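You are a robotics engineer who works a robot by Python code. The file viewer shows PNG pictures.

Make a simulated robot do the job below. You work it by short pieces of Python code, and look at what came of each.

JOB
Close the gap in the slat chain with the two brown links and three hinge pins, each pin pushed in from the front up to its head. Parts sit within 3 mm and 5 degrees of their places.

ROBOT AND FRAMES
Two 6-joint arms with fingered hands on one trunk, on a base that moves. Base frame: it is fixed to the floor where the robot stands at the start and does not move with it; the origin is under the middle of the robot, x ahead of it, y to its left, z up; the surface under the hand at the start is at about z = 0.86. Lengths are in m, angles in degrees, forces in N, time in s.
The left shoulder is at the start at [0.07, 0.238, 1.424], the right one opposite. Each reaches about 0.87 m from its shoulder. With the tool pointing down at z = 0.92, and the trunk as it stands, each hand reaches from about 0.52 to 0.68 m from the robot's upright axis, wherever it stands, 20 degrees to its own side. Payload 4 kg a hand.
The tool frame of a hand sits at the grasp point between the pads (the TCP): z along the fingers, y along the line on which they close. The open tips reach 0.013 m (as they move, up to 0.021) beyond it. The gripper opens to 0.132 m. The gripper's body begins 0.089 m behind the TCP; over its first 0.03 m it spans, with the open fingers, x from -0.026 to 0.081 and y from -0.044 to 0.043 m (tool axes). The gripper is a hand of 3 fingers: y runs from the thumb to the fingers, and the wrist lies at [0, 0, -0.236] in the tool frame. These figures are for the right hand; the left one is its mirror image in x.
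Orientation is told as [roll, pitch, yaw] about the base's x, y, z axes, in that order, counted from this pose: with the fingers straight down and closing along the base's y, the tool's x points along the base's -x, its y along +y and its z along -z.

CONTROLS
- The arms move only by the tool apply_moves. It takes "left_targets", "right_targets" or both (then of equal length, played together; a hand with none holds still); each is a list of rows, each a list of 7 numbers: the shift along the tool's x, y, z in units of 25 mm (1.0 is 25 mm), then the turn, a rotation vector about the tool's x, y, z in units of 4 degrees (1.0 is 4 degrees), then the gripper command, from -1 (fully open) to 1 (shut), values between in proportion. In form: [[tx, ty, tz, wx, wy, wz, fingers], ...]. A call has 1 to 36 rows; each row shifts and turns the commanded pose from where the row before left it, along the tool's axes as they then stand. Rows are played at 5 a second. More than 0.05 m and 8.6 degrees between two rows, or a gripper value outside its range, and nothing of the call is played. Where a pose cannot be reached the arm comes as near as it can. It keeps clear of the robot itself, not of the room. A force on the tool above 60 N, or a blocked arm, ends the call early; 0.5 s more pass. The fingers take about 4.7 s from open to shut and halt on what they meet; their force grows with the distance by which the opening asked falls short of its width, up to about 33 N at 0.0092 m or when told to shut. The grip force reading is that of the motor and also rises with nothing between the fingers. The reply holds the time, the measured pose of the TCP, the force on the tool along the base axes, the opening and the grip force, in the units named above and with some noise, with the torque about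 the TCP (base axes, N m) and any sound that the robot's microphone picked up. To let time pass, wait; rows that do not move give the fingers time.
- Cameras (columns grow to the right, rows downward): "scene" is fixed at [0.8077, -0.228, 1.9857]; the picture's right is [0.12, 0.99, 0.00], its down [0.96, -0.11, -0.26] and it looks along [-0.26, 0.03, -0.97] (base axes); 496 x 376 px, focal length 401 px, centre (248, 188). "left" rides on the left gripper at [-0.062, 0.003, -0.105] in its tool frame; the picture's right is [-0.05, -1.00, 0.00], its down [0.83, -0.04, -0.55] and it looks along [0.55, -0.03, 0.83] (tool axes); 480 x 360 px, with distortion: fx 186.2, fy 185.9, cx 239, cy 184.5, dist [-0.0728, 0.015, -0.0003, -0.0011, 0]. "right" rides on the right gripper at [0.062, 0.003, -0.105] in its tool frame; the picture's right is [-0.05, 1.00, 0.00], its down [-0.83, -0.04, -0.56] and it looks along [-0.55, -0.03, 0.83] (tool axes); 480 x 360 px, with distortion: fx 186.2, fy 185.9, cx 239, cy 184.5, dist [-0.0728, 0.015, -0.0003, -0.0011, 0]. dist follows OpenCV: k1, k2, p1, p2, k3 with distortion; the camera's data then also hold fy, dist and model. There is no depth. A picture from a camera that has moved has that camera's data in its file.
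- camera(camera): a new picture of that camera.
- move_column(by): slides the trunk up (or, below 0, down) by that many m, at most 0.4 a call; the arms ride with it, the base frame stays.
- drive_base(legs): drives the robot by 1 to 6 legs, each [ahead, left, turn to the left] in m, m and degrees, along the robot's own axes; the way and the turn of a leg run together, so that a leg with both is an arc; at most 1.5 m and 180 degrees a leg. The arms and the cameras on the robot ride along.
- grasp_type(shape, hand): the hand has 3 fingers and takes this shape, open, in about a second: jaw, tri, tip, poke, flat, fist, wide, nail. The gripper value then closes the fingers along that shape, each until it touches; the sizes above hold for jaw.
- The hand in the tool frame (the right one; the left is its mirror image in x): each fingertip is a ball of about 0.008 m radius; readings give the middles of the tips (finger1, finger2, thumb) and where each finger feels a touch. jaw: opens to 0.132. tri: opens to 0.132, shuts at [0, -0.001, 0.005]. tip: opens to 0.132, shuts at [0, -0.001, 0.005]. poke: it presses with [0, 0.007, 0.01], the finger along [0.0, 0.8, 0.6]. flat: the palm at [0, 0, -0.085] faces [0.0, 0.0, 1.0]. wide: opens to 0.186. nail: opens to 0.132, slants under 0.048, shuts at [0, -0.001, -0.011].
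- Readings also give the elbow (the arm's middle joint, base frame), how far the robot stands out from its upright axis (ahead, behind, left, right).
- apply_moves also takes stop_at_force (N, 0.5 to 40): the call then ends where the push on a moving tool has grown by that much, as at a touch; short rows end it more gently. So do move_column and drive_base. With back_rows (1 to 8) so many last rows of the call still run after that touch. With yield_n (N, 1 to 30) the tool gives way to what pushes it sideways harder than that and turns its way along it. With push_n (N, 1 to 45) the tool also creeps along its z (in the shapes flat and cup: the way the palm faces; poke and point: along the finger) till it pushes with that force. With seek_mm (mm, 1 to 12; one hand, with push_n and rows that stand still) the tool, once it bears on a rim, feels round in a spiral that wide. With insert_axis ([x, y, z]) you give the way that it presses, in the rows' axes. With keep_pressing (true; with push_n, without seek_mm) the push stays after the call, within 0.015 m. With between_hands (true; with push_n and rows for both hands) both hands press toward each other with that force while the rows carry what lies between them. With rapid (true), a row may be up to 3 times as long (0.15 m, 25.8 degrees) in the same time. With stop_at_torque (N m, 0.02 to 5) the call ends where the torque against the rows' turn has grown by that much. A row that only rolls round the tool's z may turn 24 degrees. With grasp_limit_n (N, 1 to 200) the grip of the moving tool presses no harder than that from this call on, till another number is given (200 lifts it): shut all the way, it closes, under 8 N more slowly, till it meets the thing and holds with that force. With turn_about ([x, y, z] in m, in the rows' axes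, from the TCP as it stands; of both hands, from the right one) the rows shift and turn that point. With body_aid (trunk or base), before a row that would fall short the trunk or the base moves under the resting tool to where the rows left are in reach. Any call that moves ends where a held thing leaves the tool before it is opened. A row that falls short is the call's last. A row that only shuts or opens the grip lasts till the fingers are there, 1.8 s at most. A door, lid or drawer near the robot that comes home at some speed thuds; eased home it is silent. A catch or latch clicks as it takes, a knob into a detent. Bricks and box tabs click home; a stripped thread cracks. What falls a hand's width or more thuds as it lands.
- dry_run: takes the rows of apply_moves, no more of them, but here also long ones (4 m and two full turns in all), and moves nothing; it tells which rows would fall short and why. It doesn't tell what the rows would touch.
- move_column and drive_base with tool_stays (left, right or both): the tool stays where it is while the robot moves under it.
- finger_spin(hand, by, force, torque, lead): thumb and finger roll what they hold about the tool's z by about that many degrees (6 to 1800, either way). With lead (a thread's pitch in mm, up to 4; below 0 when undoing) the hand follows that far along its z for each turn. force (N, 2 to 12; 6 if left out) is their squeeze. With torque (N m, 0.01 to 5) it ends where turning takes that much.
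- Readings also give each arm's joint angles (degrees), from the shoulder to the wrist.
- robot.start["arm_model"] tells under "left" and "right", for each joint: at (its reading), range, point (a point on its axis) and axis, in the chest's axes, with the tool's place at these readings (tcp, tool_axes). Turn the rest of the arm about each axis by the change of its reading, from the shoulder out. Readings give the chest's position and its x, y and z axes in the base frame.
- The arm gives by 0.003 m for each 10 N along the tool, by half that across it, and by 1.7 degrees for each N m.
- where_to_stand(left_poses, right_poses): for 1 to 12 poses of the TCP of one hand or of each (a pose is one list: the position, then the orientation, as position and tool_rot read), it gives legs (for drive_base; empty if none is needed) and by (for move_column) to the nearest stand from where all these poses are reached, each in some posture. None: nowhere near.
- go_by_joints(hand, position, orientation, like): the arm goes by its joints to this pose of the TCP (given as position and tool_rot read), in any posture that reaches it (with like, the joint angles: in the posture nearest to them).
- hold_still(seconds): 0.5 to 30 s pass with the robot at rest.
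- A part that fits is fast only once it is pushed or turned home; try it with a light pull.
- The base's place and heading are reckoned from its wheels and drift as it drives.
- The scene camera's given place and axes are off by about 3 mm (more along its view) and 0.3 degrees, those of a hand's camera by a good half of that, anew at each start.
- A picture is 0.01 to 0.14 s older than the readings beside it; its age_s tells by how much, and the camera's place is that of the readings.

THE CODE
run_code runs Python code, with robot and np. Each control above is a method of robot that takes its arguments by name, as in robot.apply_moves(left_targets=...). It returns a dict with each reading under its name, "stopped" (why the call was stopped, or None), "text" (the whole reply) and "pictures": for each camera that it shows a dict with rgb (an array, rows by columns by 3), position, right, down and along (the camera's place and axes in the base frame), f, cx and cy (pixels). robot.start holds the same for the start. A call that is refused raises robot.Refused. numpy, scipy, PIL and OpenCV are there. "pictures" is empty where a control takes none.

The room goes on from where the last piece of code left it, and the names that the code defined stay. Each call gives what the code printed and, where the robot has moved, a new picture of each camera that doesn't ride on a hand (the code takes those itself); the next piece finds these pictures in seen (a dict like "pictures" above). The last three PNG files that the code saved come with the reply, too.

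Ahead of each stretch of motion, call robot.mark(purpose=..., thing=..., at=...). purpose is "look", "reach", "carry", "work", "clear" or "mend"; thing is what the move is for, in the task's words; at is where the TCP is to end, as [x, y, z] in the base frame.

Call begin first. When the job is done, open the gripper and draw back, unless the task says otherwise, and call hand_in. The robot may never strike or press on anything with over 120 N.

Request:
begin()

```text
The code runs in /workdir/runs/start0.
time_s: 0.0
left_position: [0.6573, 0.2363, 1.0985]
left_tool_rot: [0.2, 0.1, 0.0]
left_ft_force: [0.9, 0.4, -0.2]
left_moment: [0.01, 0.05, -0.02]
left_gripper_width: 0.1317
left_gripper_force: 0.0
left_shape: jaw
left_fingertips: [[-0.0112, 0.0743, 0.0053], [0.0123, 0.0752, 0.0051], [-0.0004, -0.0746, 0.0043]]
left_joint angles: [53.6, 0.0, 0.0, 56.0, 0.0, -109.6, 90.0]
left_elbow: [0.3484, 0.2379, 1.2588]
right_position: [0.4333, -0.449, 1.099]
right_tool_rot: [0.0, 0.1, 0.0]
right_ft_force: [-1.0, 0.0, -0.1]
right_moment: [0.01, 0.02, 0.0]
right_gripper_width: 0.1319
right_gripper_force: 0.0
right_shape: jaw
right_fingertips: [[0.0123, 0.0739, 0.004], [-0.0116, 0.0744, 0.0051], [0.0003, -0.075, 0.004]]
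right_joint angles: [9.5, 55.3, 0.0, 107.3, 59.0, -108.9, -75.0]
right_elbow: [0.1305, -0.4999, 1.2485]
trunk travel left (down, up): [-0.87, 0.07]
robot x, y, heading: [-0.0006, -0.0028, -0.1]
stands out: [0.744, 0.235, 0.32, 0.577]
chest position: [0.0037, -0.0017, 1.4241]
chest axes: [[1.0, 0.0, -0.0029], [0.0, 1.0, 0.0009], [0.0029, -0.0009, 1.0]]
at 0 s; pictures: scene
```

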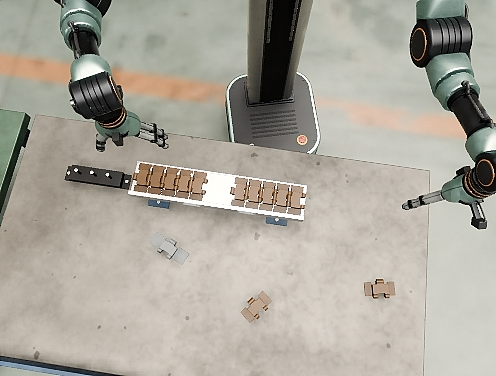

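```python
from PIL import Image
import cv2, json
print(robot.start.keys())
print(robot.start['arm_model'])
def save(p,name,scale=1,crop=None):
    im=p['rgb'] if isinstance(p,dict) else p
    if crop: im=im[crop[1]:crop[3],crop[0]:crop[2]]
    im=cv2.resize(np.ascontiguousarray(im),None,fx=scale,fy=scale,interpolation=cv2.INTER_CUBIC)
    Image.fromarray(im).save(name)
S0=robot.camera(camera='scene')['pictures']['scene']
print({k:v for k,v in S0.items() if k!='rgb'})
L0=robot.camera(camera='left')['pictures']['left']
R0=robot.camera(camera='right')['pictures']['right']
print({k:v for k,v in R0.items() if k!='rgb'})
save(S0,'s.png',4,(50,130,410,340))
save(L0,'l.png',2);save(R0,'r.png',2)
```

```text
dict_keys(['stopped', 'text', 'time_s', 'left_position', 'left_tool_rot', 'left_ft_force', 'left_moment', 'left_gripper_width', 'left_gripper_force', 'left_shape', 'left_fingertips', 'left_joint angles', 'left_elbow', 'right_position', 'right_tool_rot', 'right_ft_force', 'right_moment', 'right_gripper_width', 'right_gripper_force', 'right_shape', 'right_fingertips', 'right_joint angles', 'right_elbow', 'trunk travel left (down, up)', 'robot x, y, heading', 'stands out', 'chest position', 'chest axes', 'pictures', 'arm_model'])
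{'left': {'at': [53.64, 0.01, 0.0, 56.04, 0.01, -109.59, 90.0], 'range': [[-66.0, 170.0], [-23.0, 147.0], [0.0, 0.0], [2.0, 144.0], [-164.0, 164.0], [-115.0, 115.0], [-172.0, 172.0]], 'point': [[0.0659, 0.1692, 0.0005], [0.0659, 0.239, 0.0004], [0.1435, 0.239, -0.0564], [0.3423, 0.2389, -0.1647], [0.4474, 0.2389, -0.1586], [0.6491, 0.239, -0.0857], [0.6494, 0.239, -0.1407]], 'axis': [[0.0, -1.0, 0.0009], [0.5905, 0.0007, 0.8071], [0.0, 0.0, 0.0], [0.0001, -1.0, 0.0008], [-0.9406, -0.0004, -0.3396], [0.0001, -1.0, 0.0009], [-0.0046, 0.0009, 1.0]], 'slides': [False, False, False, False, False, False, False], 'tcp': [0.6502, 0.2388, -0.3221], 'tool_axes': [[-1.0, -0.0001, -0.0046], [-0.0001, 1.0, -0.0009], [0.0046, -0.0009, -1.0]]}, 'right': {'at': [9.53, 55.28, 0.0, 107.33, 58.98, -108.92, -75.02], 'range': [[-66.0, 170.0], [-23.0, 147.0], [0.0, 0.0], [2.0, 144.0], [-164.0, 164.0], [-115.0, 115.0], [-172.0, 172.0]], 'point': [[0.0659, -0.1665, 0.0008], [0.0659, -0.2363, 0.0009], [0.0751, -0.3154, -0.0531], [0.1261, -0.5, -0.1738], [0.2298, -0.4987, -0.1552], [0.4255, -0.4461, -0.0849], [0.4257, -0.4462, -0.1399]], 'axis': [[0.0, -1.0, 0.0009], [-0.9857, -0.0002, -0.1684], [0.0, 0.0, 0.0], [-0.1384, -0.5688, 0.8108], [0.9124, 0.2452, 0.3278], [0.2588, -0.9659, 0.0022], [0.0042, -0.0011, -1.0]], 'slides': [False, False, False, False, False, False, False], 'tcp': [0.4265, -0.4464, -0.3213], 'tool_axes': [[-1.0, -0.0003, -0.0042], [-0.0003, 1.0, -0.0011], [0.0042, -0.0011, -1.0]]}}
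{'position': array([ 0.8077, -0.228 ,  1.9857]), 'right': array([0.1178, 0.993 , 0.    ]), 'down': array([ 0.9591, -0.1138, -0.2593]), 'along': array([-0.2574,  0.0305, -0.9658]), 'f': 400.6, 'cx': 248.0, 'cy': 188.0, 'age_s': 0.089}
{'position': array([ 0.3721, -0.4456,  1.2035]), 'right': array([0.0515, 0.9987, 0.002 ]), 'down': array([ 0.8321, -0.0441,  0.5529]), 'along': array([ 0.5522, -0.0268, -0.8333]), 'f': 186.2, 'cx': 239.0, 'cy': 184.5, 'fy': 185.9, 'dist': array([-0.0728,  0.015 , -0.0003, -0.0011,  0.    ]), 'model': 'radial', 'age_s': 0.042}
at 0 s; pictures: s.png, l.png, r.png
```

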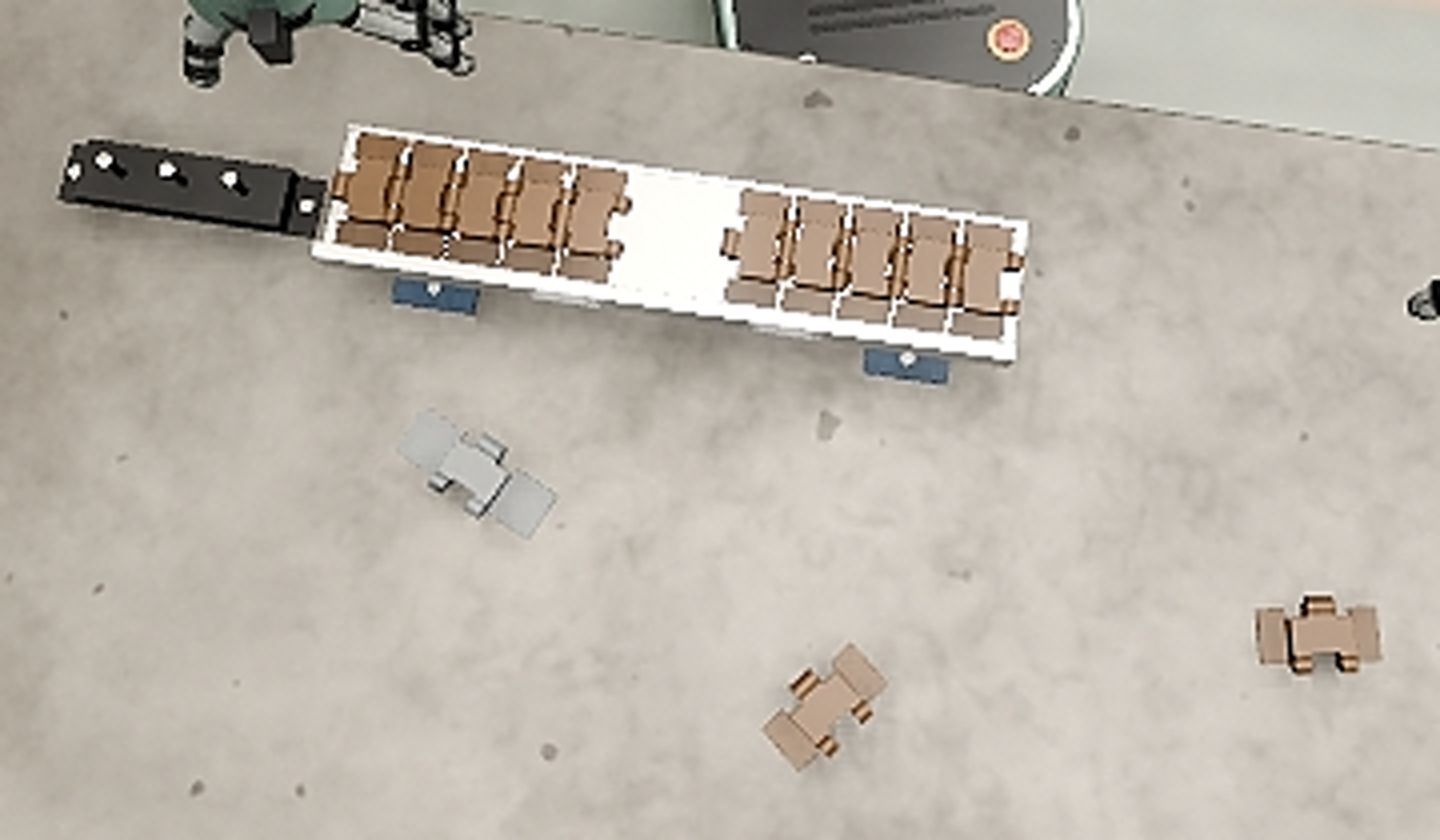

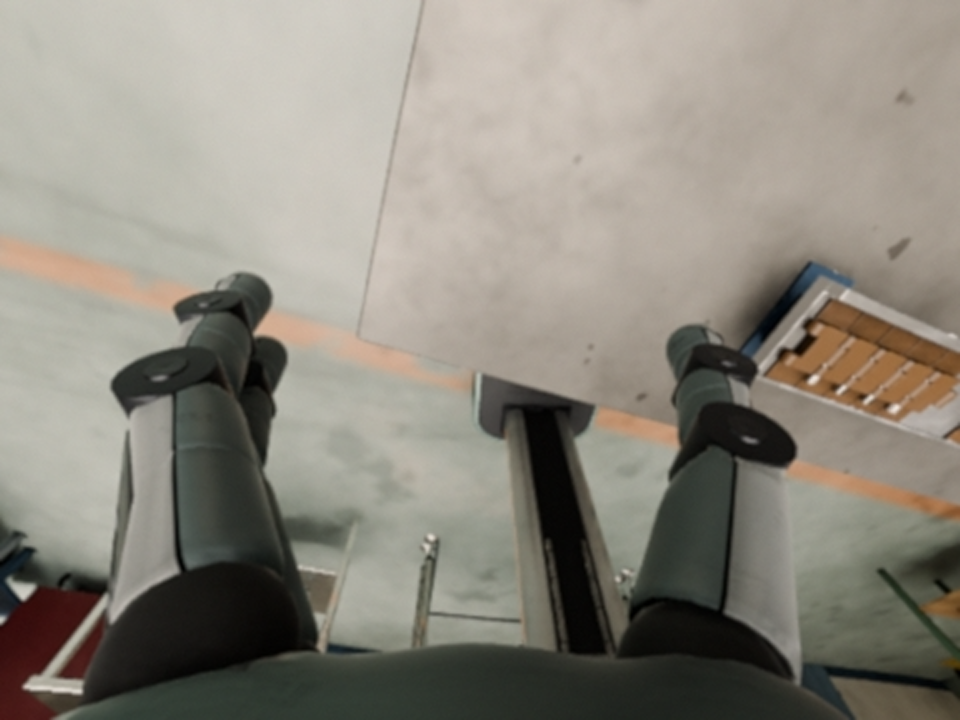

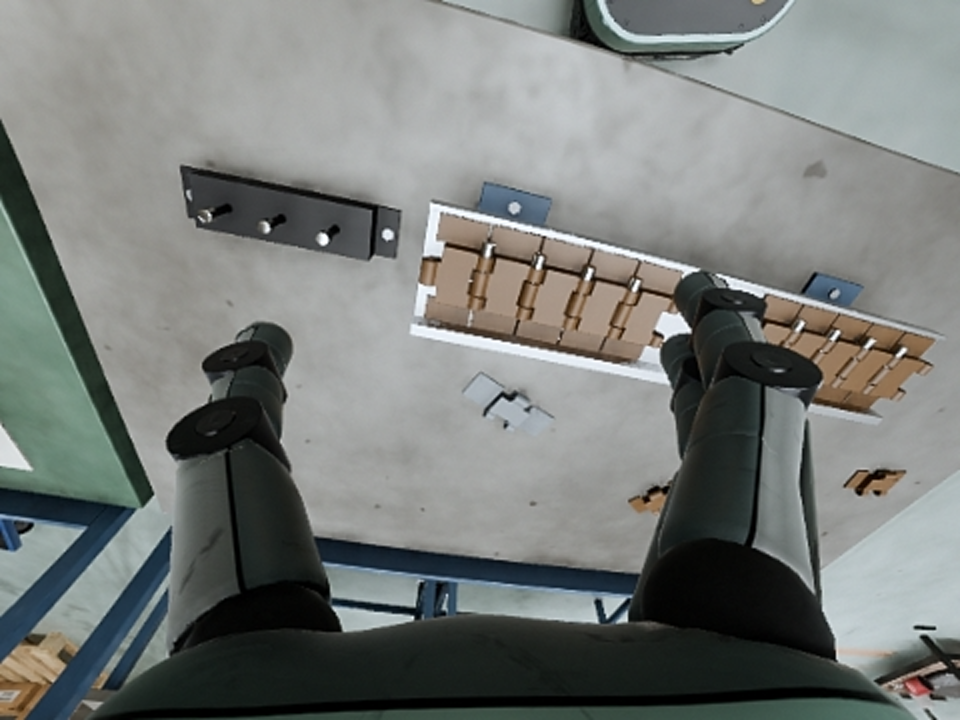

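```python
def cam(name,n=6):
    ps=[robot.camera(camera=name)['pictures'][name] for _ in range(n)]
    p=dict(ps[-1]); p['rgb']=np.clip(np.mean([q['rgb'].astype(float) for q in ps],0)+.5,0,255).astype(np.uint8)
    for k in ['position','right','down','along']:
        p[k]=np.mean([q[k] for q in ps],0)
    return p
S0=cam('scene',10);R0=cam('right',10);L0=cam('left',10)
def zoom(p,name,crop,scale,marks=None,gamma=1,grid=10):
    im=p['rgb'][crop[1]:crop[3],crop[0]:crop[2]]
    if gamma!=1: im=(255*(im/255.)**gamma).astype(np.uint8)
    im=cv2.resize(np.ascontiguousarray(im),None,fx=scale,fy=scale,interpolation=cv2.INTER_CUBIC)
    for u in range((crop[0]//grid+1)*grid,crop[2],grid):
        x=int((u-crop[0]+.5)*scale); cv2.line(im,(x,0),(x,6),(255,0,0),1); cv2.putText(im,str(u),(x-12,18),0,.4,(255,0,0),1)
    for v in range((crop[1]//grid+1)*grid,crop[3],grid):
        y=int((v-crop[1]+.5)*scale); cv2.line(im,(0,y),(6,y),(255,0,0),1); cv2.putText(im,str(v),(8,y+4),0,.4,(255,0,0),1)
    if marks is not None:
        for m in marks:
            m=np.atleast_2d(np.array(m,float)); q=((m-[crop[0],crop[1]]+.5)*scale-.5)
            if len(q)==1: cv2.drawMarker(im,tuple(int(round(a)) for a in q[0]),(0,255,0),cv2.MARKER_CROSS,9,1)
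            else: cv2.polylines(im,[np.round(q*16).astype(np.int32)],False,(0,255,0),1,cv2.LINE_AA,4)
    Image.fromarray(im).save(name)
zoom(R0,'r.png',(195,85,345,195),8)
zoom(S0,'s.png',(160,150,280,230),10)
zoom(R0,'r2.png',(85,70,205,140),10)
```

```text
at 0 s; pictures: r.png, s.png, r2.png
```

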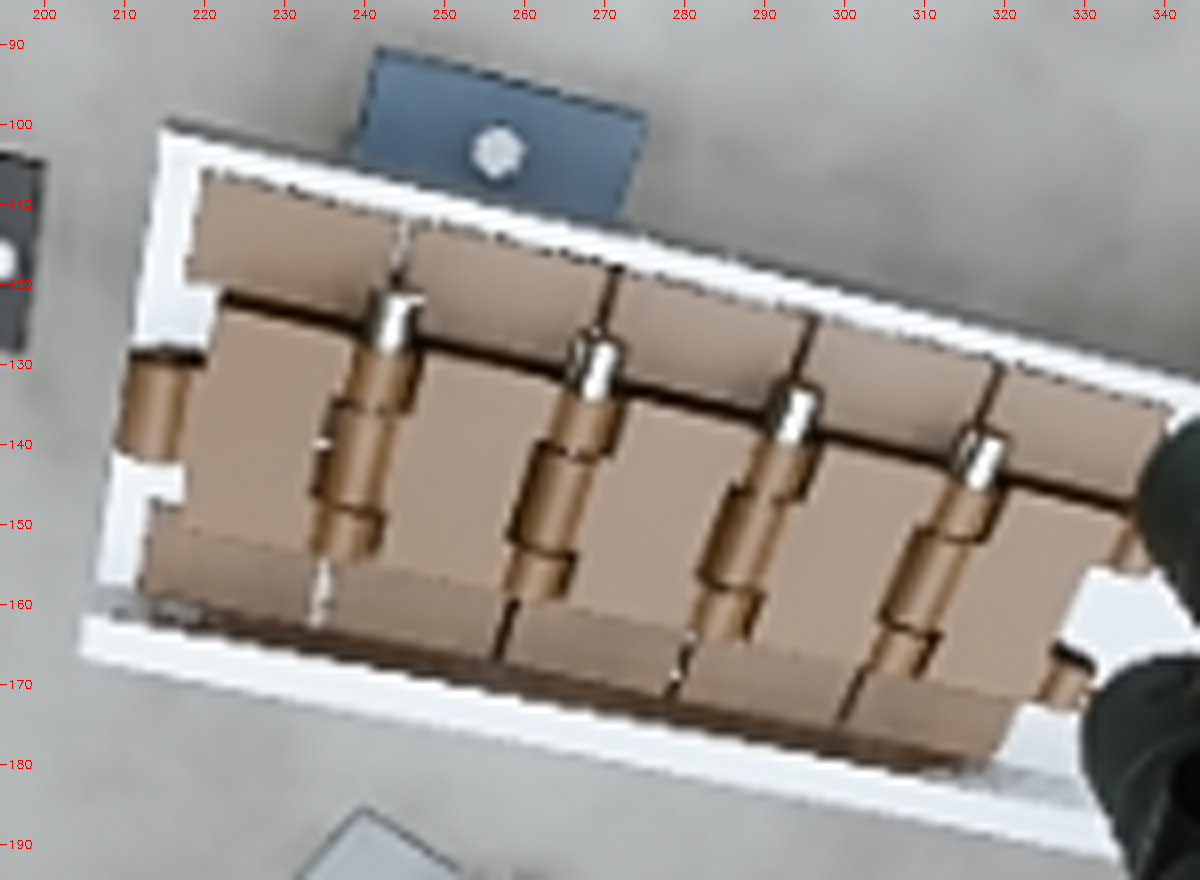

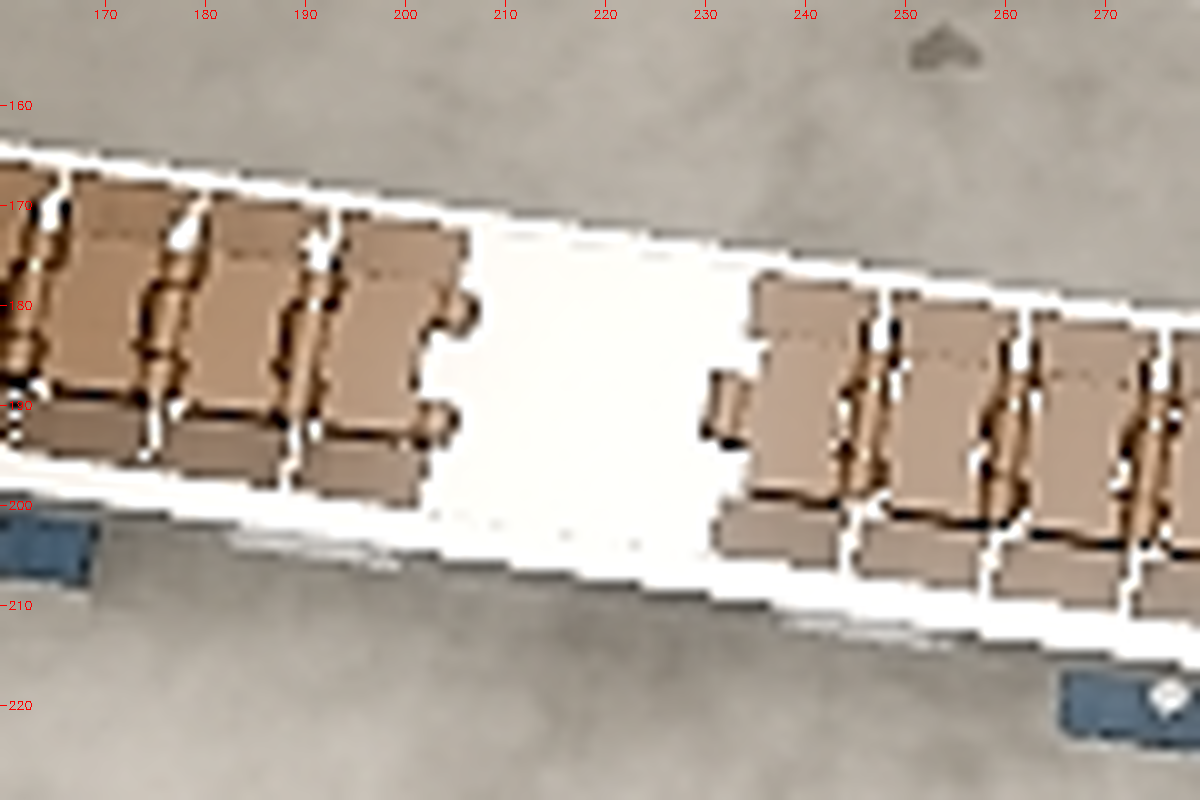

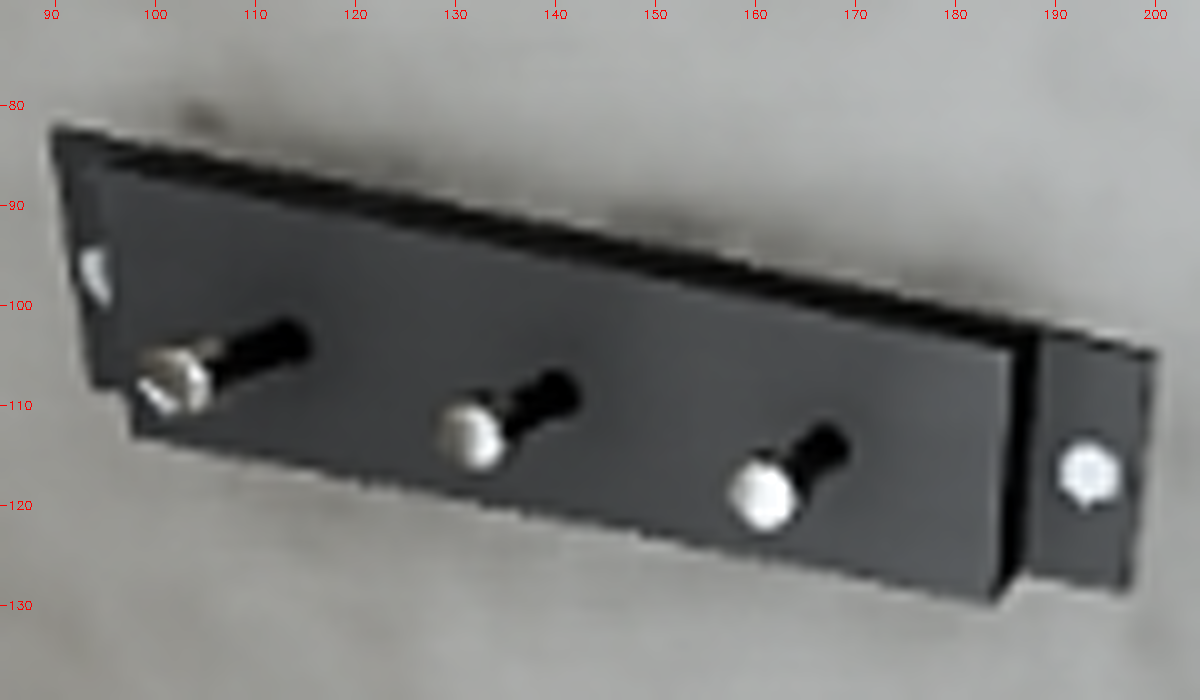

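```python
from scipy.spatial.transform import Rotation as Rot
from scipy.optimize import least_squares
np.set_printoptions(precision=4,suppress=True,linewidth=150)
def CM(p):
    M=np.array([p['right'],p['down'],p['along']]); U,_,V=np.linalg.svd(M); return U@V
def proj(p,X):
    X=np.atleast_2d(X); c=(X-p['position'])@CM(p).T; x=c[:,0]/c[:,2]; y=c[:,1]/c[:,2]
    if 'dist' in p:
        k1,k2,p1,p2,k3=p['dist']; r2=x*x+y*y; d=1+k1*r2+k2*r2**2+k3*r2**3
        x,y=x*d+2*p1*x*y+p2*(r2+2*x*x), y*d+p1*(r2+2*y*y)+2*p2*x*y
    return np.c_[x*p['f']+p['cx'],y*p.get('fy',p['f'])+p['cy']]
def ray(p,uv):
    K=np.array([[p['f'],0,p['cx']],[0,p.get('fy',p['f']),p['cy']],[0,0,1]])
    q=cv2.undistortPointsIter(np.array(uv,float).reshape(-1,1,2),K,np.array(p.get('dist',np.zeros(5)),float),None,None,(3,50,1e-9)).reshape(-1,2)
    d=np.c_[q,np.ones(len(q))]@CM(p); d/=np.linalg.norm(d,axis=1)[:,None]
    return d[0] if np.ndim(uv)==1 else d
def onz(p,uv,z):
    d=ray(p,uv); return p['position']+d*((z-p['position'][2])/d[...,2])[...,None]
def tri(obs):
    A=np.zeros((3,3));b=np.zeros(3)
    for p,uv in obs:
        d=ray(p,uv);M=np.eye(3)-np.outer(d,d);A+=M;b+=M@p['position']
    X=np.linalg.solve(A,b)
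    return X,[np.round(proj(p,X)[0]-uv,1) for p,uv in obs]
zoom(S0,'s.png',(60,150,190,220),10)
zoom(S0,'s2.png',(230,265,405,330),8)
zoom(R0,'r.png',(370,125,480,260),8)
```

```text
at 0 s; pictures: s.png, s2.png, r.png
```

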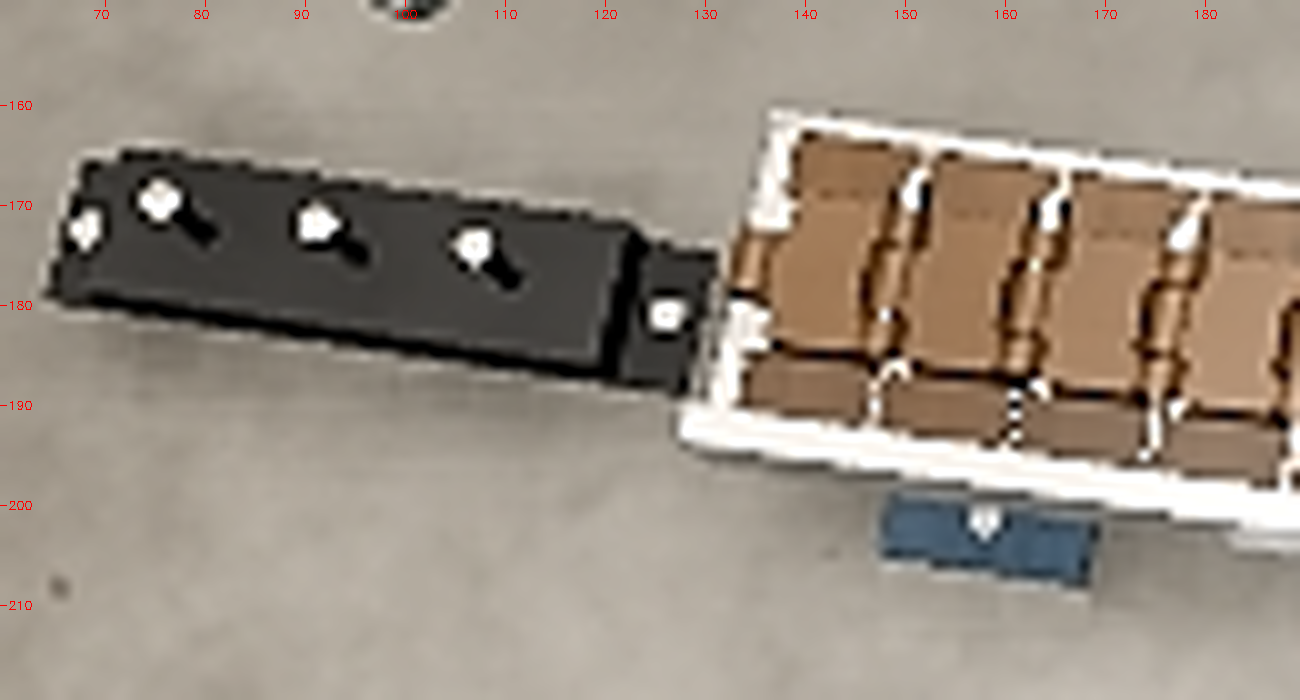

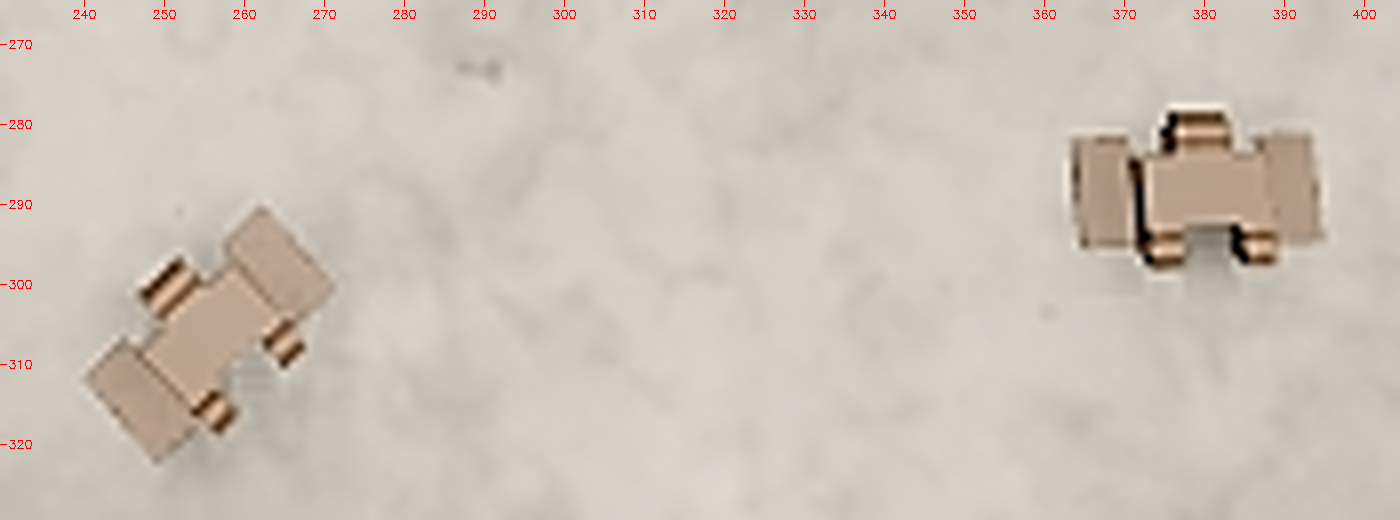

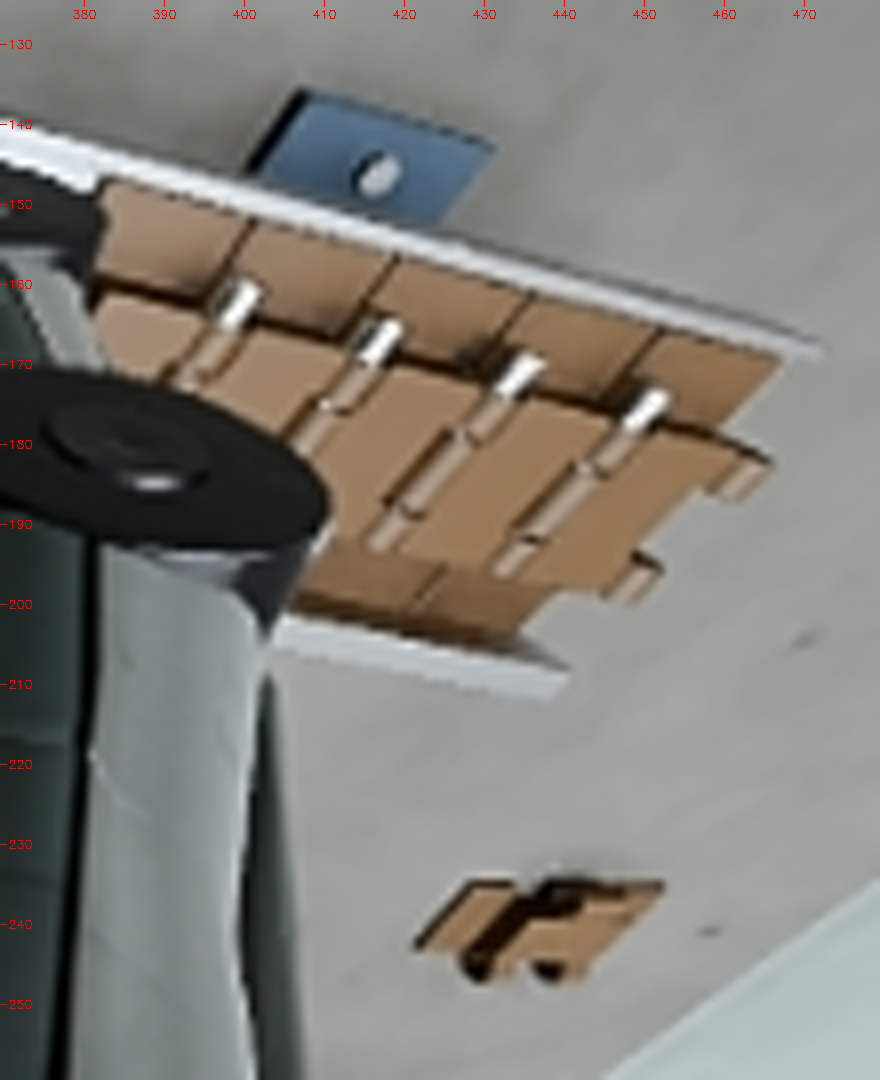

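```python
pts={'pin1':((75.3,169.3),(101.6,107.6)),'pin2':((91,171.7),(131.5,113.1)),'pin3':((106.8,174),(160.8,119)),
'pin1b':((80,173),(113.3,103.6)),'pin2b':((95.2,175),(140.2,108.8)),'pin3b':((110.6,177.5),(167,114.2)),
'bolt':((126,180.9),(193.3,116.7)),'holdcorner':((122.3,171.7),(185.4,104.4)),'hc2':((119.7,186),(183.7,129.8)),
'bed_fl':((136.4,160.4),(214.8,101)),'bed_bl':((127.4,193.4),(204.5,166.5)),
'slat0f':((139.7,162.5),(220.2,106)),
'h1':((150.7,168.5),(243.8,124.8)),'h2':((164.5,170.3),(269.3,130.8)),'h3':((178,172.5),(293.8,136.5)),'h4':((191.4,174.5),(317.2,142)),
'h5':((247.7,182.5),(399.3,162.5)),'h6':((261.5,184.5),(417,167)),'h7':((275.6,186.5),(434.2,171.2)),
'slatR':((235.5,176.5),(382.4,147)),'k0':((134.5,175.5),(213.8,136)),'kL':((203.2,191.5),(327.8,170.5)),
'l2a':((393.3,281.2),(452.5,235.5)),'l2b':((364.7,295.2),(422,243.3))}
for k,(a,b) in pts.items(): print(k,*tri([(S0,a),(R0,b)]))
for uv in [(262,290.3),(271.3,300.3),(249,322.3),(240.2,311.7),(363.7,281.7),(393.3,281.2),(395,294.3),(364.7,295.2)]: print(onz(S0,uv,0.864))
for uv in [(35,115),(430,170),(424,375),(0,355)]: print('table',onz(S0,uv,0.86))
zoom(L0,'l.png',(360,120,480,230),9)
zoom(S0,'s.png',(230,165,320,235),12)
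```

```text
pin1 [ 0.4119 -0.6666  0.907 ] [array([1.8, 1. ]), array([-4.1, -1.1])]
pin2 [ 0.4242 -0.6211  0.9088] [array([2.2, 0.7]), array([-4.3, -0.6])]
pin3 [ 0.4366 -0.5754  0.9131] [array([2.3, 0.3]), array([-4.1,  0. ])]
pin1b [ 0.4122 -0.6667  0.874 ] [array([1.8, 0.8]), array([-3.6, -0.8])]
pin2b [ 0.4243 -0.6207  0.8783] [array([2. , 0.6]), array([-3.7, -0.4])]
pin3b [ 0.4369 -0.5759  0.8808] [array([2.1, 0.2]), array([-3.5,  0.1])]
bolt [ 0.4475 -0.5351  0.8694] [array([ 2.2, -0.2]), array([-3.4,  0.6])]
holdcorner [ 0.4235 -0.5407  0.8839] [array([ 2.1, -0.1]), array([-3.6,  0.5])]
hc2 [ 0.4652 -0.5513  0.8828] [array([ 1.7, -0. ]), array([-2.7,  0.3])]
bed_fl [ 0.4138 -0.4849  0.9404] [array([ 2.1, -0.6]), array([-4.2,  1.4])]
bed_bl [ 0.5074 -0.5118  0.9456] [array([ 2.2, -0.2]), array([-3.5,  0.8])]
slat0f [ 0.4206 -0.4775  0.9393] [array([ 1.7, -0.5]), array([-3.4,  1.2])]
h1 [ 0.4449 -0.4465  0.9504] [array([ 1.6, -0.7]), array([-3.1,  1.4])]
h2 [ 0.4545 -0.4107  0.9512] [array([ 1.1, -0.7]), array([-2.3,  1.2])]
h3 [ 0.4645 -0.3753  0.9504] [array([ 1. , -0.8]), array([-2.1,  1.2])]
h4 [ 0.4742 -0.3401  0.9503] [array([ 0.9, -0.8]), array([-2. ,  1.2])]
h5 [ 0.5143 -0.1933  0.9464] [array([ 0.3, -0.4]), array([-0.8,  0.4])]
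h6 [ 0.5242 -0.1572  0.9461] [array([ 0.2, -0.4]), array([-0.8,  0.4])]
h7 [ 0.5342 -0.1202  0.9456] [array([ 0.2, -0.3]), array([-0.7,  0.3])]
slatR [ 0.4907 -0.2242  0.9362] [array([ 0.2, -0.3]), array([-0.7,  0.4])]
k0 [ 0.4592 -0.4908  0.9464] [array([ 2.1, -0.4]), array([-3.7,  1. ])]
kL [ 0.5244 -0.3129  0.947 ] [array([ 0.9, -0.8]), array([-1.9,  1. ])]
l2a [0.8157 0.1716 0.8633] [array([ 0.3, -0.5]), array([-0.7,  0.2])]
l2b [0.8425 0.0872 0.8644] [array([ 0.5, -0.7]), array([-0.9,  0.3])]
[ 0.7986 -0.1887  0.864 ]
[ 0.8274 -0.1671  0.864 ]
[ 0.8763 -0.2335  0.864 ]
[ 0.8468 -0.2537  0.864 ]
[0.8087 0.0897 0.864 ]
[0.8169 0.1702 0.864 ]
[0.8514 0.1674 0.864 ]
[0.844  0.0855 0.864 ]
table [ 0.2012 -0.8123  0.86  ]
table [0.5163 0.3463 0.86  ]
table [1.0584 0.2005 0.86  ]
table [ 0.8805 -0.8902  0.86  ]
at 0 s; pictures: l.png, s.png
```

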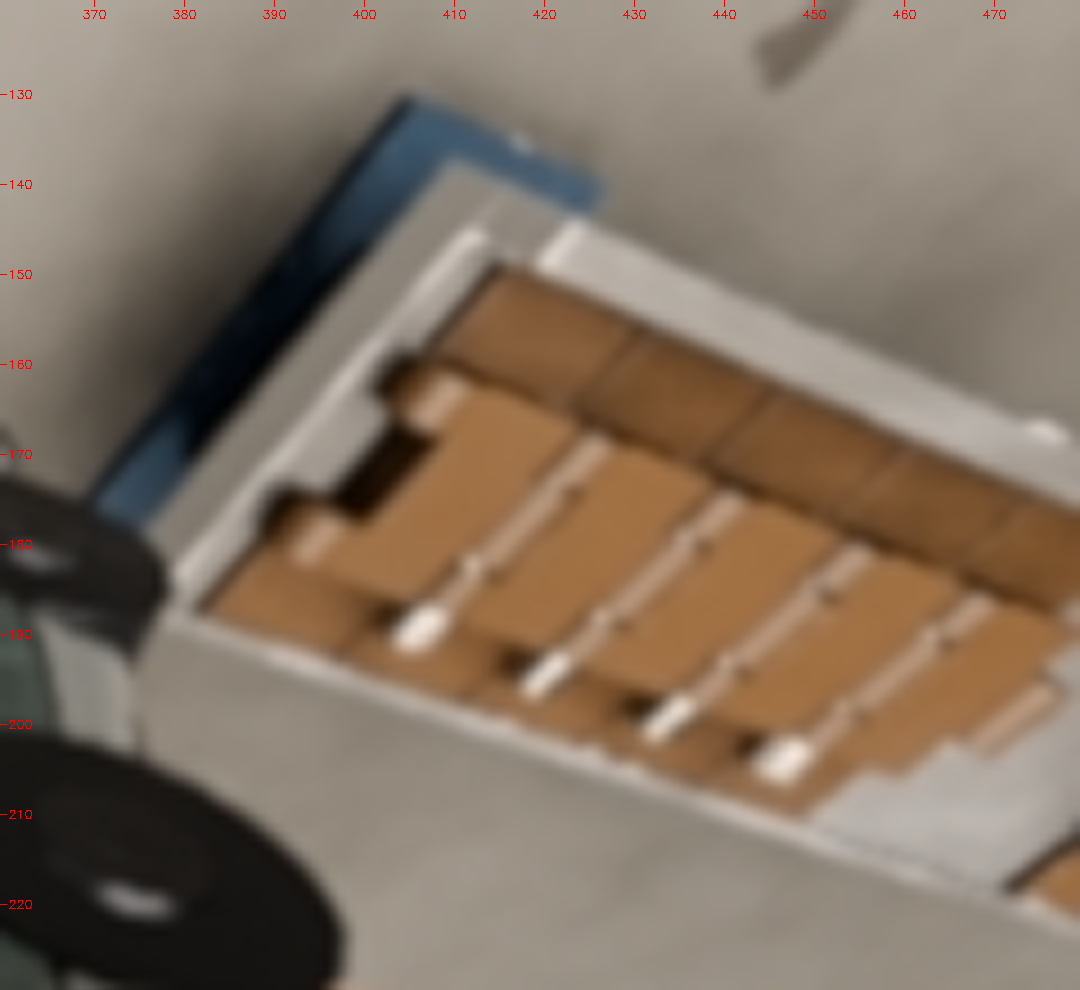

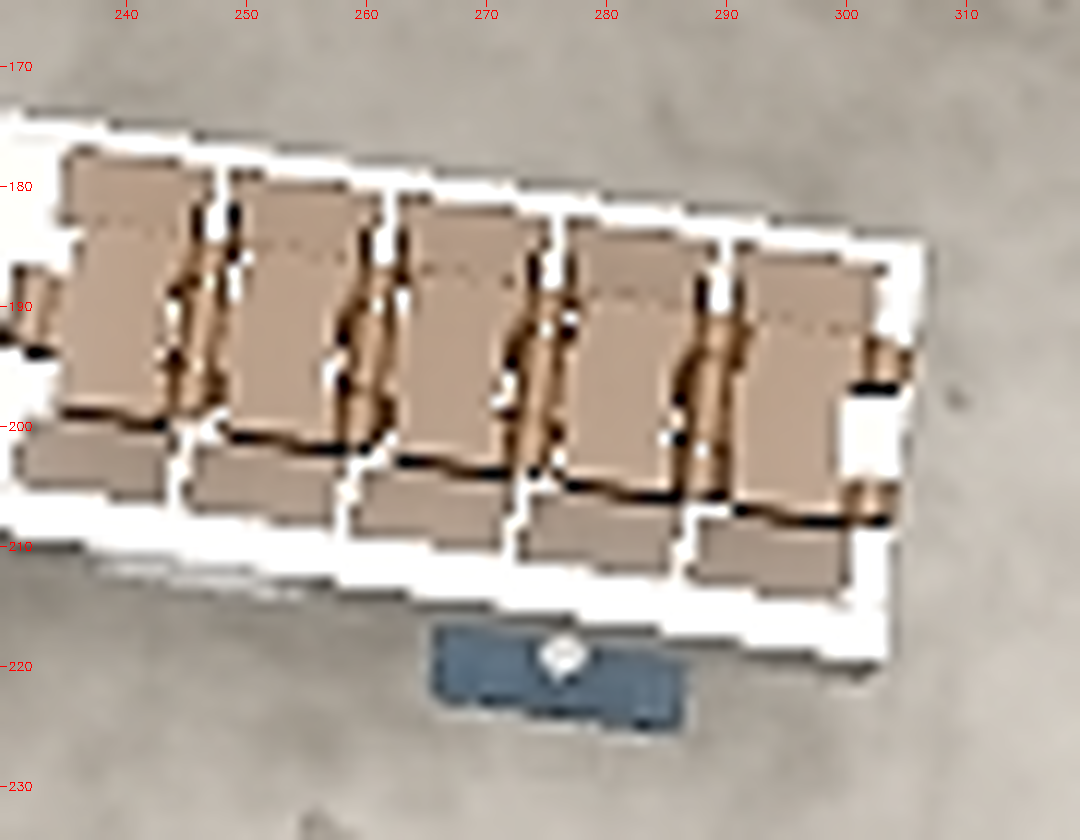

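```python
R00=np.diag([-1.,1,-1])
def rpy2R(rpy): return Rot.from_euler('xyz',rpy,degrees=True).as_matrix()@R00
def R2rpy(R): return Rot.from_matrix(R@R00).as_euler('xyz',degrees=True)
def Rz(a): return Rot.from_euler('z',a,degrees=True).as_matrix()
def Ry(a): return Rot.from_euler('y',a,degrees=True).as_matrix()
def Rx(a): return Rot.from_euler('x',a,degrees=True).as_matrix()
AM=robot.start['arm_model']
def rod(a,t):
    K=np.array([[0,-a[2],a[1]],[a[2],0,-a[0]],[-a[1],a[0],0]]);return np.eye(3)+np.sin(t)*K+(1-np.cos(t))*K@K
def fk(q,h='right',full=False):
    m=AM[h];R=np.eye(3);t=np.zeros(3);P=[]
    for i in range(7):
        a=np.array(m['axis'][i]);p=np.array(m['point'][i]);P.append(R@p+t)
        if np.linalg.norm(a)<.5: continue
        Ri=rod(a/np.linalg.norm(a),np.radians(q[i]-m['at'][i]))
        t=t+R@(p-Ri@p);R=R@Ri
    o=(R@np.array(m['tcp'])+t,R@np.array(m['tool_axes']).T)
    return o+(np.array(P),) if full else o
idx=[0,1,3,4,5,6]
def ik(p,R,base,q0,h='right'):
    Rc=Rz(base[2]);c=np.array([base[0],base[1],1.424+base[3]])+Rc@[0.004,0,0]
    pl=Rc.T@(np.array(p)-c);Rl=Rc.T@R;rg=np.array(AM[h]['range'])[idx]
    def f(x):
        q=np.zeros(7);q[idx]=x;a,B=fk(q,h);return np.r_[(a-pl)*1000,Rot.from_matrix(B@Rl.T).as_rotvec()*200]
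    s=least_squares(f,np.clip(np.array(q0,float)[idx],rg[:,0]+.1,rg[:,1]-.1),bounds=(rg[:,0],rg[:,1]),max_nfev=60)
    q=np.zeros(7);q[idx]=s.x;return q,np.linalg.norm(s.fun)
q0=robot.start['right_joint angles']
poses={'l1':([0.837,-0.211,0.877],[0,0,36.5]),'l1up':([0.837,-0.211,0.96],[0,0,36.5]),'g1up':([0.522,-0.29,1.0],[0,0,74.7]),'g1':([0.522,-0.29,0.952],[0,0,74.7]),'l2':([0.83,0.128,0.877],[0,0,-5.7]),'g2':([0.532,-0.253,0.952],[0,0,74.7])}
print(robot.where_to_stand(right_poses=[a+b for a,b in poses.values()])['text'])
for base in [(0.2,0.15,0,-0.1),(0.2,0.2,0,-0.15),(0.2,0.2,15,-0.1),(0.2,0.25,15,-0.1),(0.2,0.2,15,-0.05),(0.22,0.25,0,-0.1)]:
    print(base);q=q0
    for k,(a,b) in poses.items():
        q,e=ik(a,rpy2R(b),base,q);print('  ',k,q.round(0),round(e,1))
zoom(S0,'s.png',(210,55,335,170),8)
zoom(R0,'r.png',(260,0,420,60),6)
zoom(L0,'l.png',(220,170,320,240),8)
```

```text
legs: None
by: None
(0.2, 0.15, 0, -0.1)
   l1 [  49.   12.    0.   40.    8.  -90. -136.] 0.0
   l1up [  50.   14.    0.   54.    9. -104. -135.] 0.0
   g1up [ -18.   90.    0.  122.   81.  -82. -132.] 34.3
   g1 [ -27.   90.    0.  120.   76.  -72. -132.] 23.4
   l2 [ 58. -20.   0.  22. -11. -81. -66.] 0.0
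   g2 [  63.   22.    0.    2.    4. -109. -172.] 206.9
(0.2, 0.2, 0, -0.15)
   l1 [  52.   18.    0.   42.   11.  -96. -140.] 0.0
   l1up [  55.   19.    0.   52.   11. -108. -139.] 0.0
   g1up [  -8.   90.    0.  112.   88.  -94. -143.] 53.1
   g1 [ -17.   90.    0.  111.   85.  -84. -143.] 46.5
   l2 [ 49. -17.   0.  48. -11. -98. -73.] 0.0
   g2 [ -17.   90.    0.  118.   82.  -82. -135.] 32.6
(0.2, 0.2, 15, -0.1)
   l1 [  29.   39.    0.   58.   34.  -93. -131.] 0.0
   l1up [  31.   44.    0.   68.   38. -104. -127.] 0.0
   g1up [ -28.   90.    0.   96.   90.  -92. -144.] 134.8
   g1 [ -37.   90.    0.   96.   89.  -79. -144.] 118.4
   l2 [  34.   -0.    0.   68.   -0. -102.  -69.] 0.0
   g2 [ -35.   90.    0.  110.   79.  -80. -127.] 105.5
(0.2, 0.25, 15, -0.1)
   l1 [  32.   42.    0.   48.   35.  -89. -138.] 0.0
   l1up [  33.   48.    0.   60.   39. -101. -134.] 0.0
   g1up [ -30.   90.    0.   70.  103.  -91. -172.] 134.4
   g1 [ -40.   90.    0.   73.  106.  -78. -172.] 118.2
   l2 [  32.    6.    0.   71.    5. -103.  -71.] 0.0
   g2 [ -36.   90.    0.   88.   94.  -79. -153.] 114.5
(0.2, 0.2, 15, -0.05)
   l1 [  31.   36.    0.   48.   30.  -85. -135.] 0.0
   l1up [  29.   41.    0.   62.   36.  -97. -129.] 0.0
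   g1up [ -37.   90.    0.   96.   89.  -79. -144.] 117.6
   g1 [ -46.   90.    0.   96.   87.  -65. -144.] 96.5
   l2 [ 34.  -0.   0.  59.  -0. -93. -69.] 0.0
   g2 [ -45.   90.    0.  107.   76.  -66. -127.] 84.8
(0.22, 0.25, 0, -0.1)
   l1 [  52.   22.    0.   32.   13.  -86. -145.] 0.0
   l1up [  51.   24.    0.   48.   15. -101. -143.] 0.0
   g1up [ -18.   90.    0.  100.   88.  -86. -155.] 64.1
   g1 [ -27.   90.    0.  100.   86.  -75. -154.] 52.0
   l2 [ 40. -13.   0.  55. -10. -97. -77.] 0.0
   g2 [ -27.   90.    0.  108.   82.  -74. -145.] 42.6
at 0 s; pictures: scene, s.png, r.png, l.png
```

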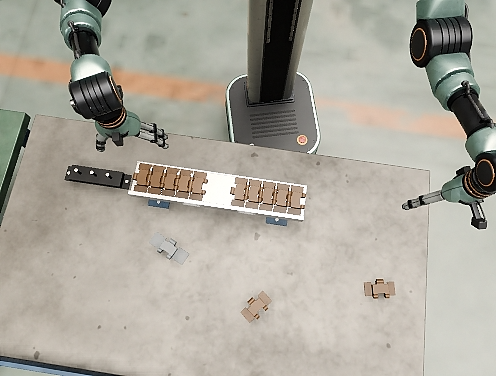

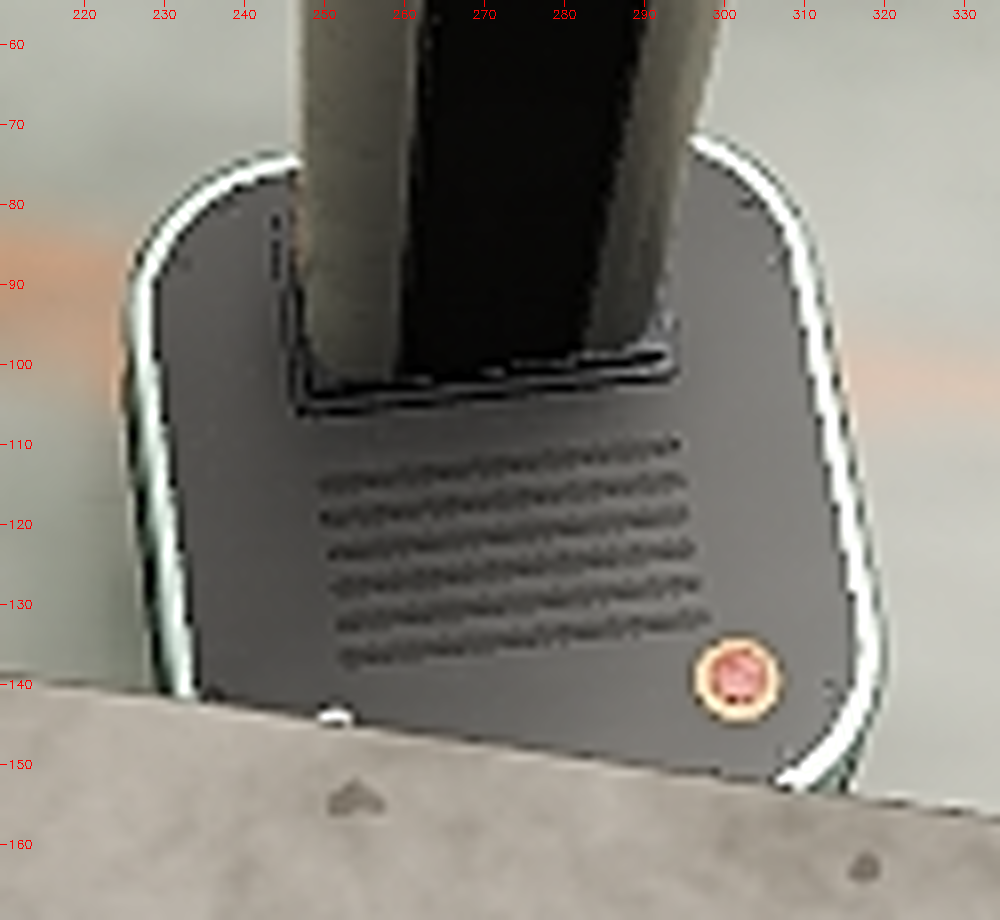

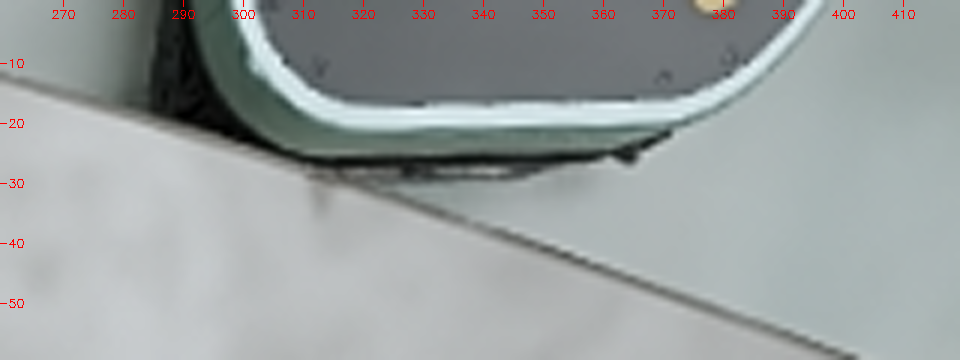

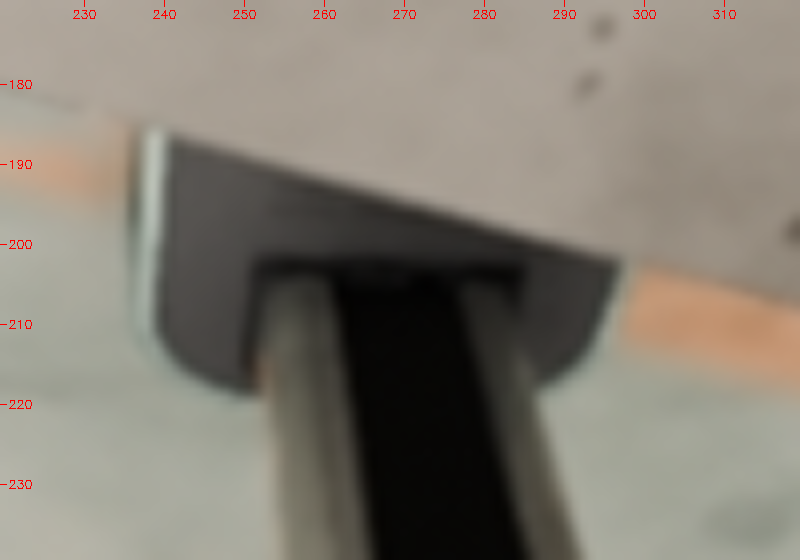

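```python
print(tri([(S0,(301.5,139.3)),(R0,(378,-3))]))
for uv in [(225,100),(320,135),(246,73),(270,104)]: print(onz(S0,uv,0.25))
print(onz(R0,(340,21),0.25))
YAW=-15.3
U=Rz(YAW)[:,0];V=Rz(YAW)[:,1];Z=np.array([0,0,1.])
def uvz(p): p=np.array(p);return np.stack([p@U,p@V,p[...,2]],-1)
def margin(q,h='right'):
    rg=np.array(AM[h]['range'])[idx];return min((q[idx]-rg[:,0]).min(),(rg[:,1]-q[idx]).min())
def best(a,R,base,h='right'):
    out=[]
    for s in ([20,10,0,80,10,-90,-100],[-20,30,0,120,30,-90,-100]):
        s=list(s)
        if h=='left': s[6]=0
        q,e=ik(a,R,base,s,h);out.append((margin(q,h) if e<.5 else -e,q))
        if e<.5: break
    return max(out,key=lambda t:t[0])
import itertools,time
t0=time.time();res=[]
for bu,bv,hd,dz in itertools.product([0.14,0.17,0.2],[0.1,0.15,0.2,0.25],[-25,-15,-5,5],[0,-0.06,-0.12]):
    b=bu*U+bv*V;base=(b[0],b[1],hd,dz);ms=[]
    for k in ['l2','l1','g1up','g1']:
        a,r=poses[k];m,q=best(a,rpy2R(r),base);ms.append(round(m,1))
        if m<-3: break
    res.append((min(ms),bu,bv,hd,dz,ms))
res.sort(key=lambda t:-t[0])
for r in res[:15]:print(r)
print(time.time()-t0)
```

```text
(array([0.1616, 0.0915, 0.2865]), [array([-0.3,  1.2]), array([ 1.3, -2. ])])
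[-0.0992 -0.2309  0.25  ]
[0.131  0.1895 0.25  ]
[-0.2308 -0.1146  0.25  ]
[-0.0532 -0.0206  0.25  ]
[ 0.2296 -0.0249  0.25  ]
(np.float64(-3.3), 0.17, 0.2, 5, 0, [np.float64(-3.3)])
(np.float64(-3.4), 0.2, 0.15, 5, -0.12, [np.float64(-3.4)])
(np.float64(-4.7), 0.17, 0.15, 5, -0.06, [np.float64(-4.7)])
(np.float64(-5.2), 0.14, 0.15, 5, -0.12, [np.float64(-5.2)])
(np.float64(-5.4), 0.2, 0.25, -5, -0.06, [np.float64(-5.4)])
(np.float64(-9.0), 0.2, 0.15, 5, 0, [np.float64(-9.0)])
(np.float64(-9.8), 0.14, 0.25, -5, -0.06, [np.float64(-9.8)])
(np.float64(-11.5), 0.14, 0.25, 5, 0, [np.float64(-1.4), np.float64(-11.5)])
(np.float64(-12.1), 0.17, 0.25, -5, 0, [np.float64(-12.1)])
(np.float64(-12.2), 0.17, 0.1, 5, -0.12, [np.float64(-12.2)])
(np.float64(-13.1), 0.2, 0.1, 5, -0.12, [np.float64(-13.1)])
(np.float64(-14.3), 0.14, 0.2, -5, -0.12, [np.float64(-14.3)])
(np.float64(-14.7), 0.2, 0.1, 5, -0.06, [np.float64(-14.7)])
(np.float64(-15.3), 0.17, 0.2, -5, -0.06, [np.float64(-15.3)])
(np.float64(-15.5), 0.17, 0.2, -5, -0.12, [np.float64(-15.5)])
8.379618644714355
at 0 s; pictures: none, as the robot has not moved
```

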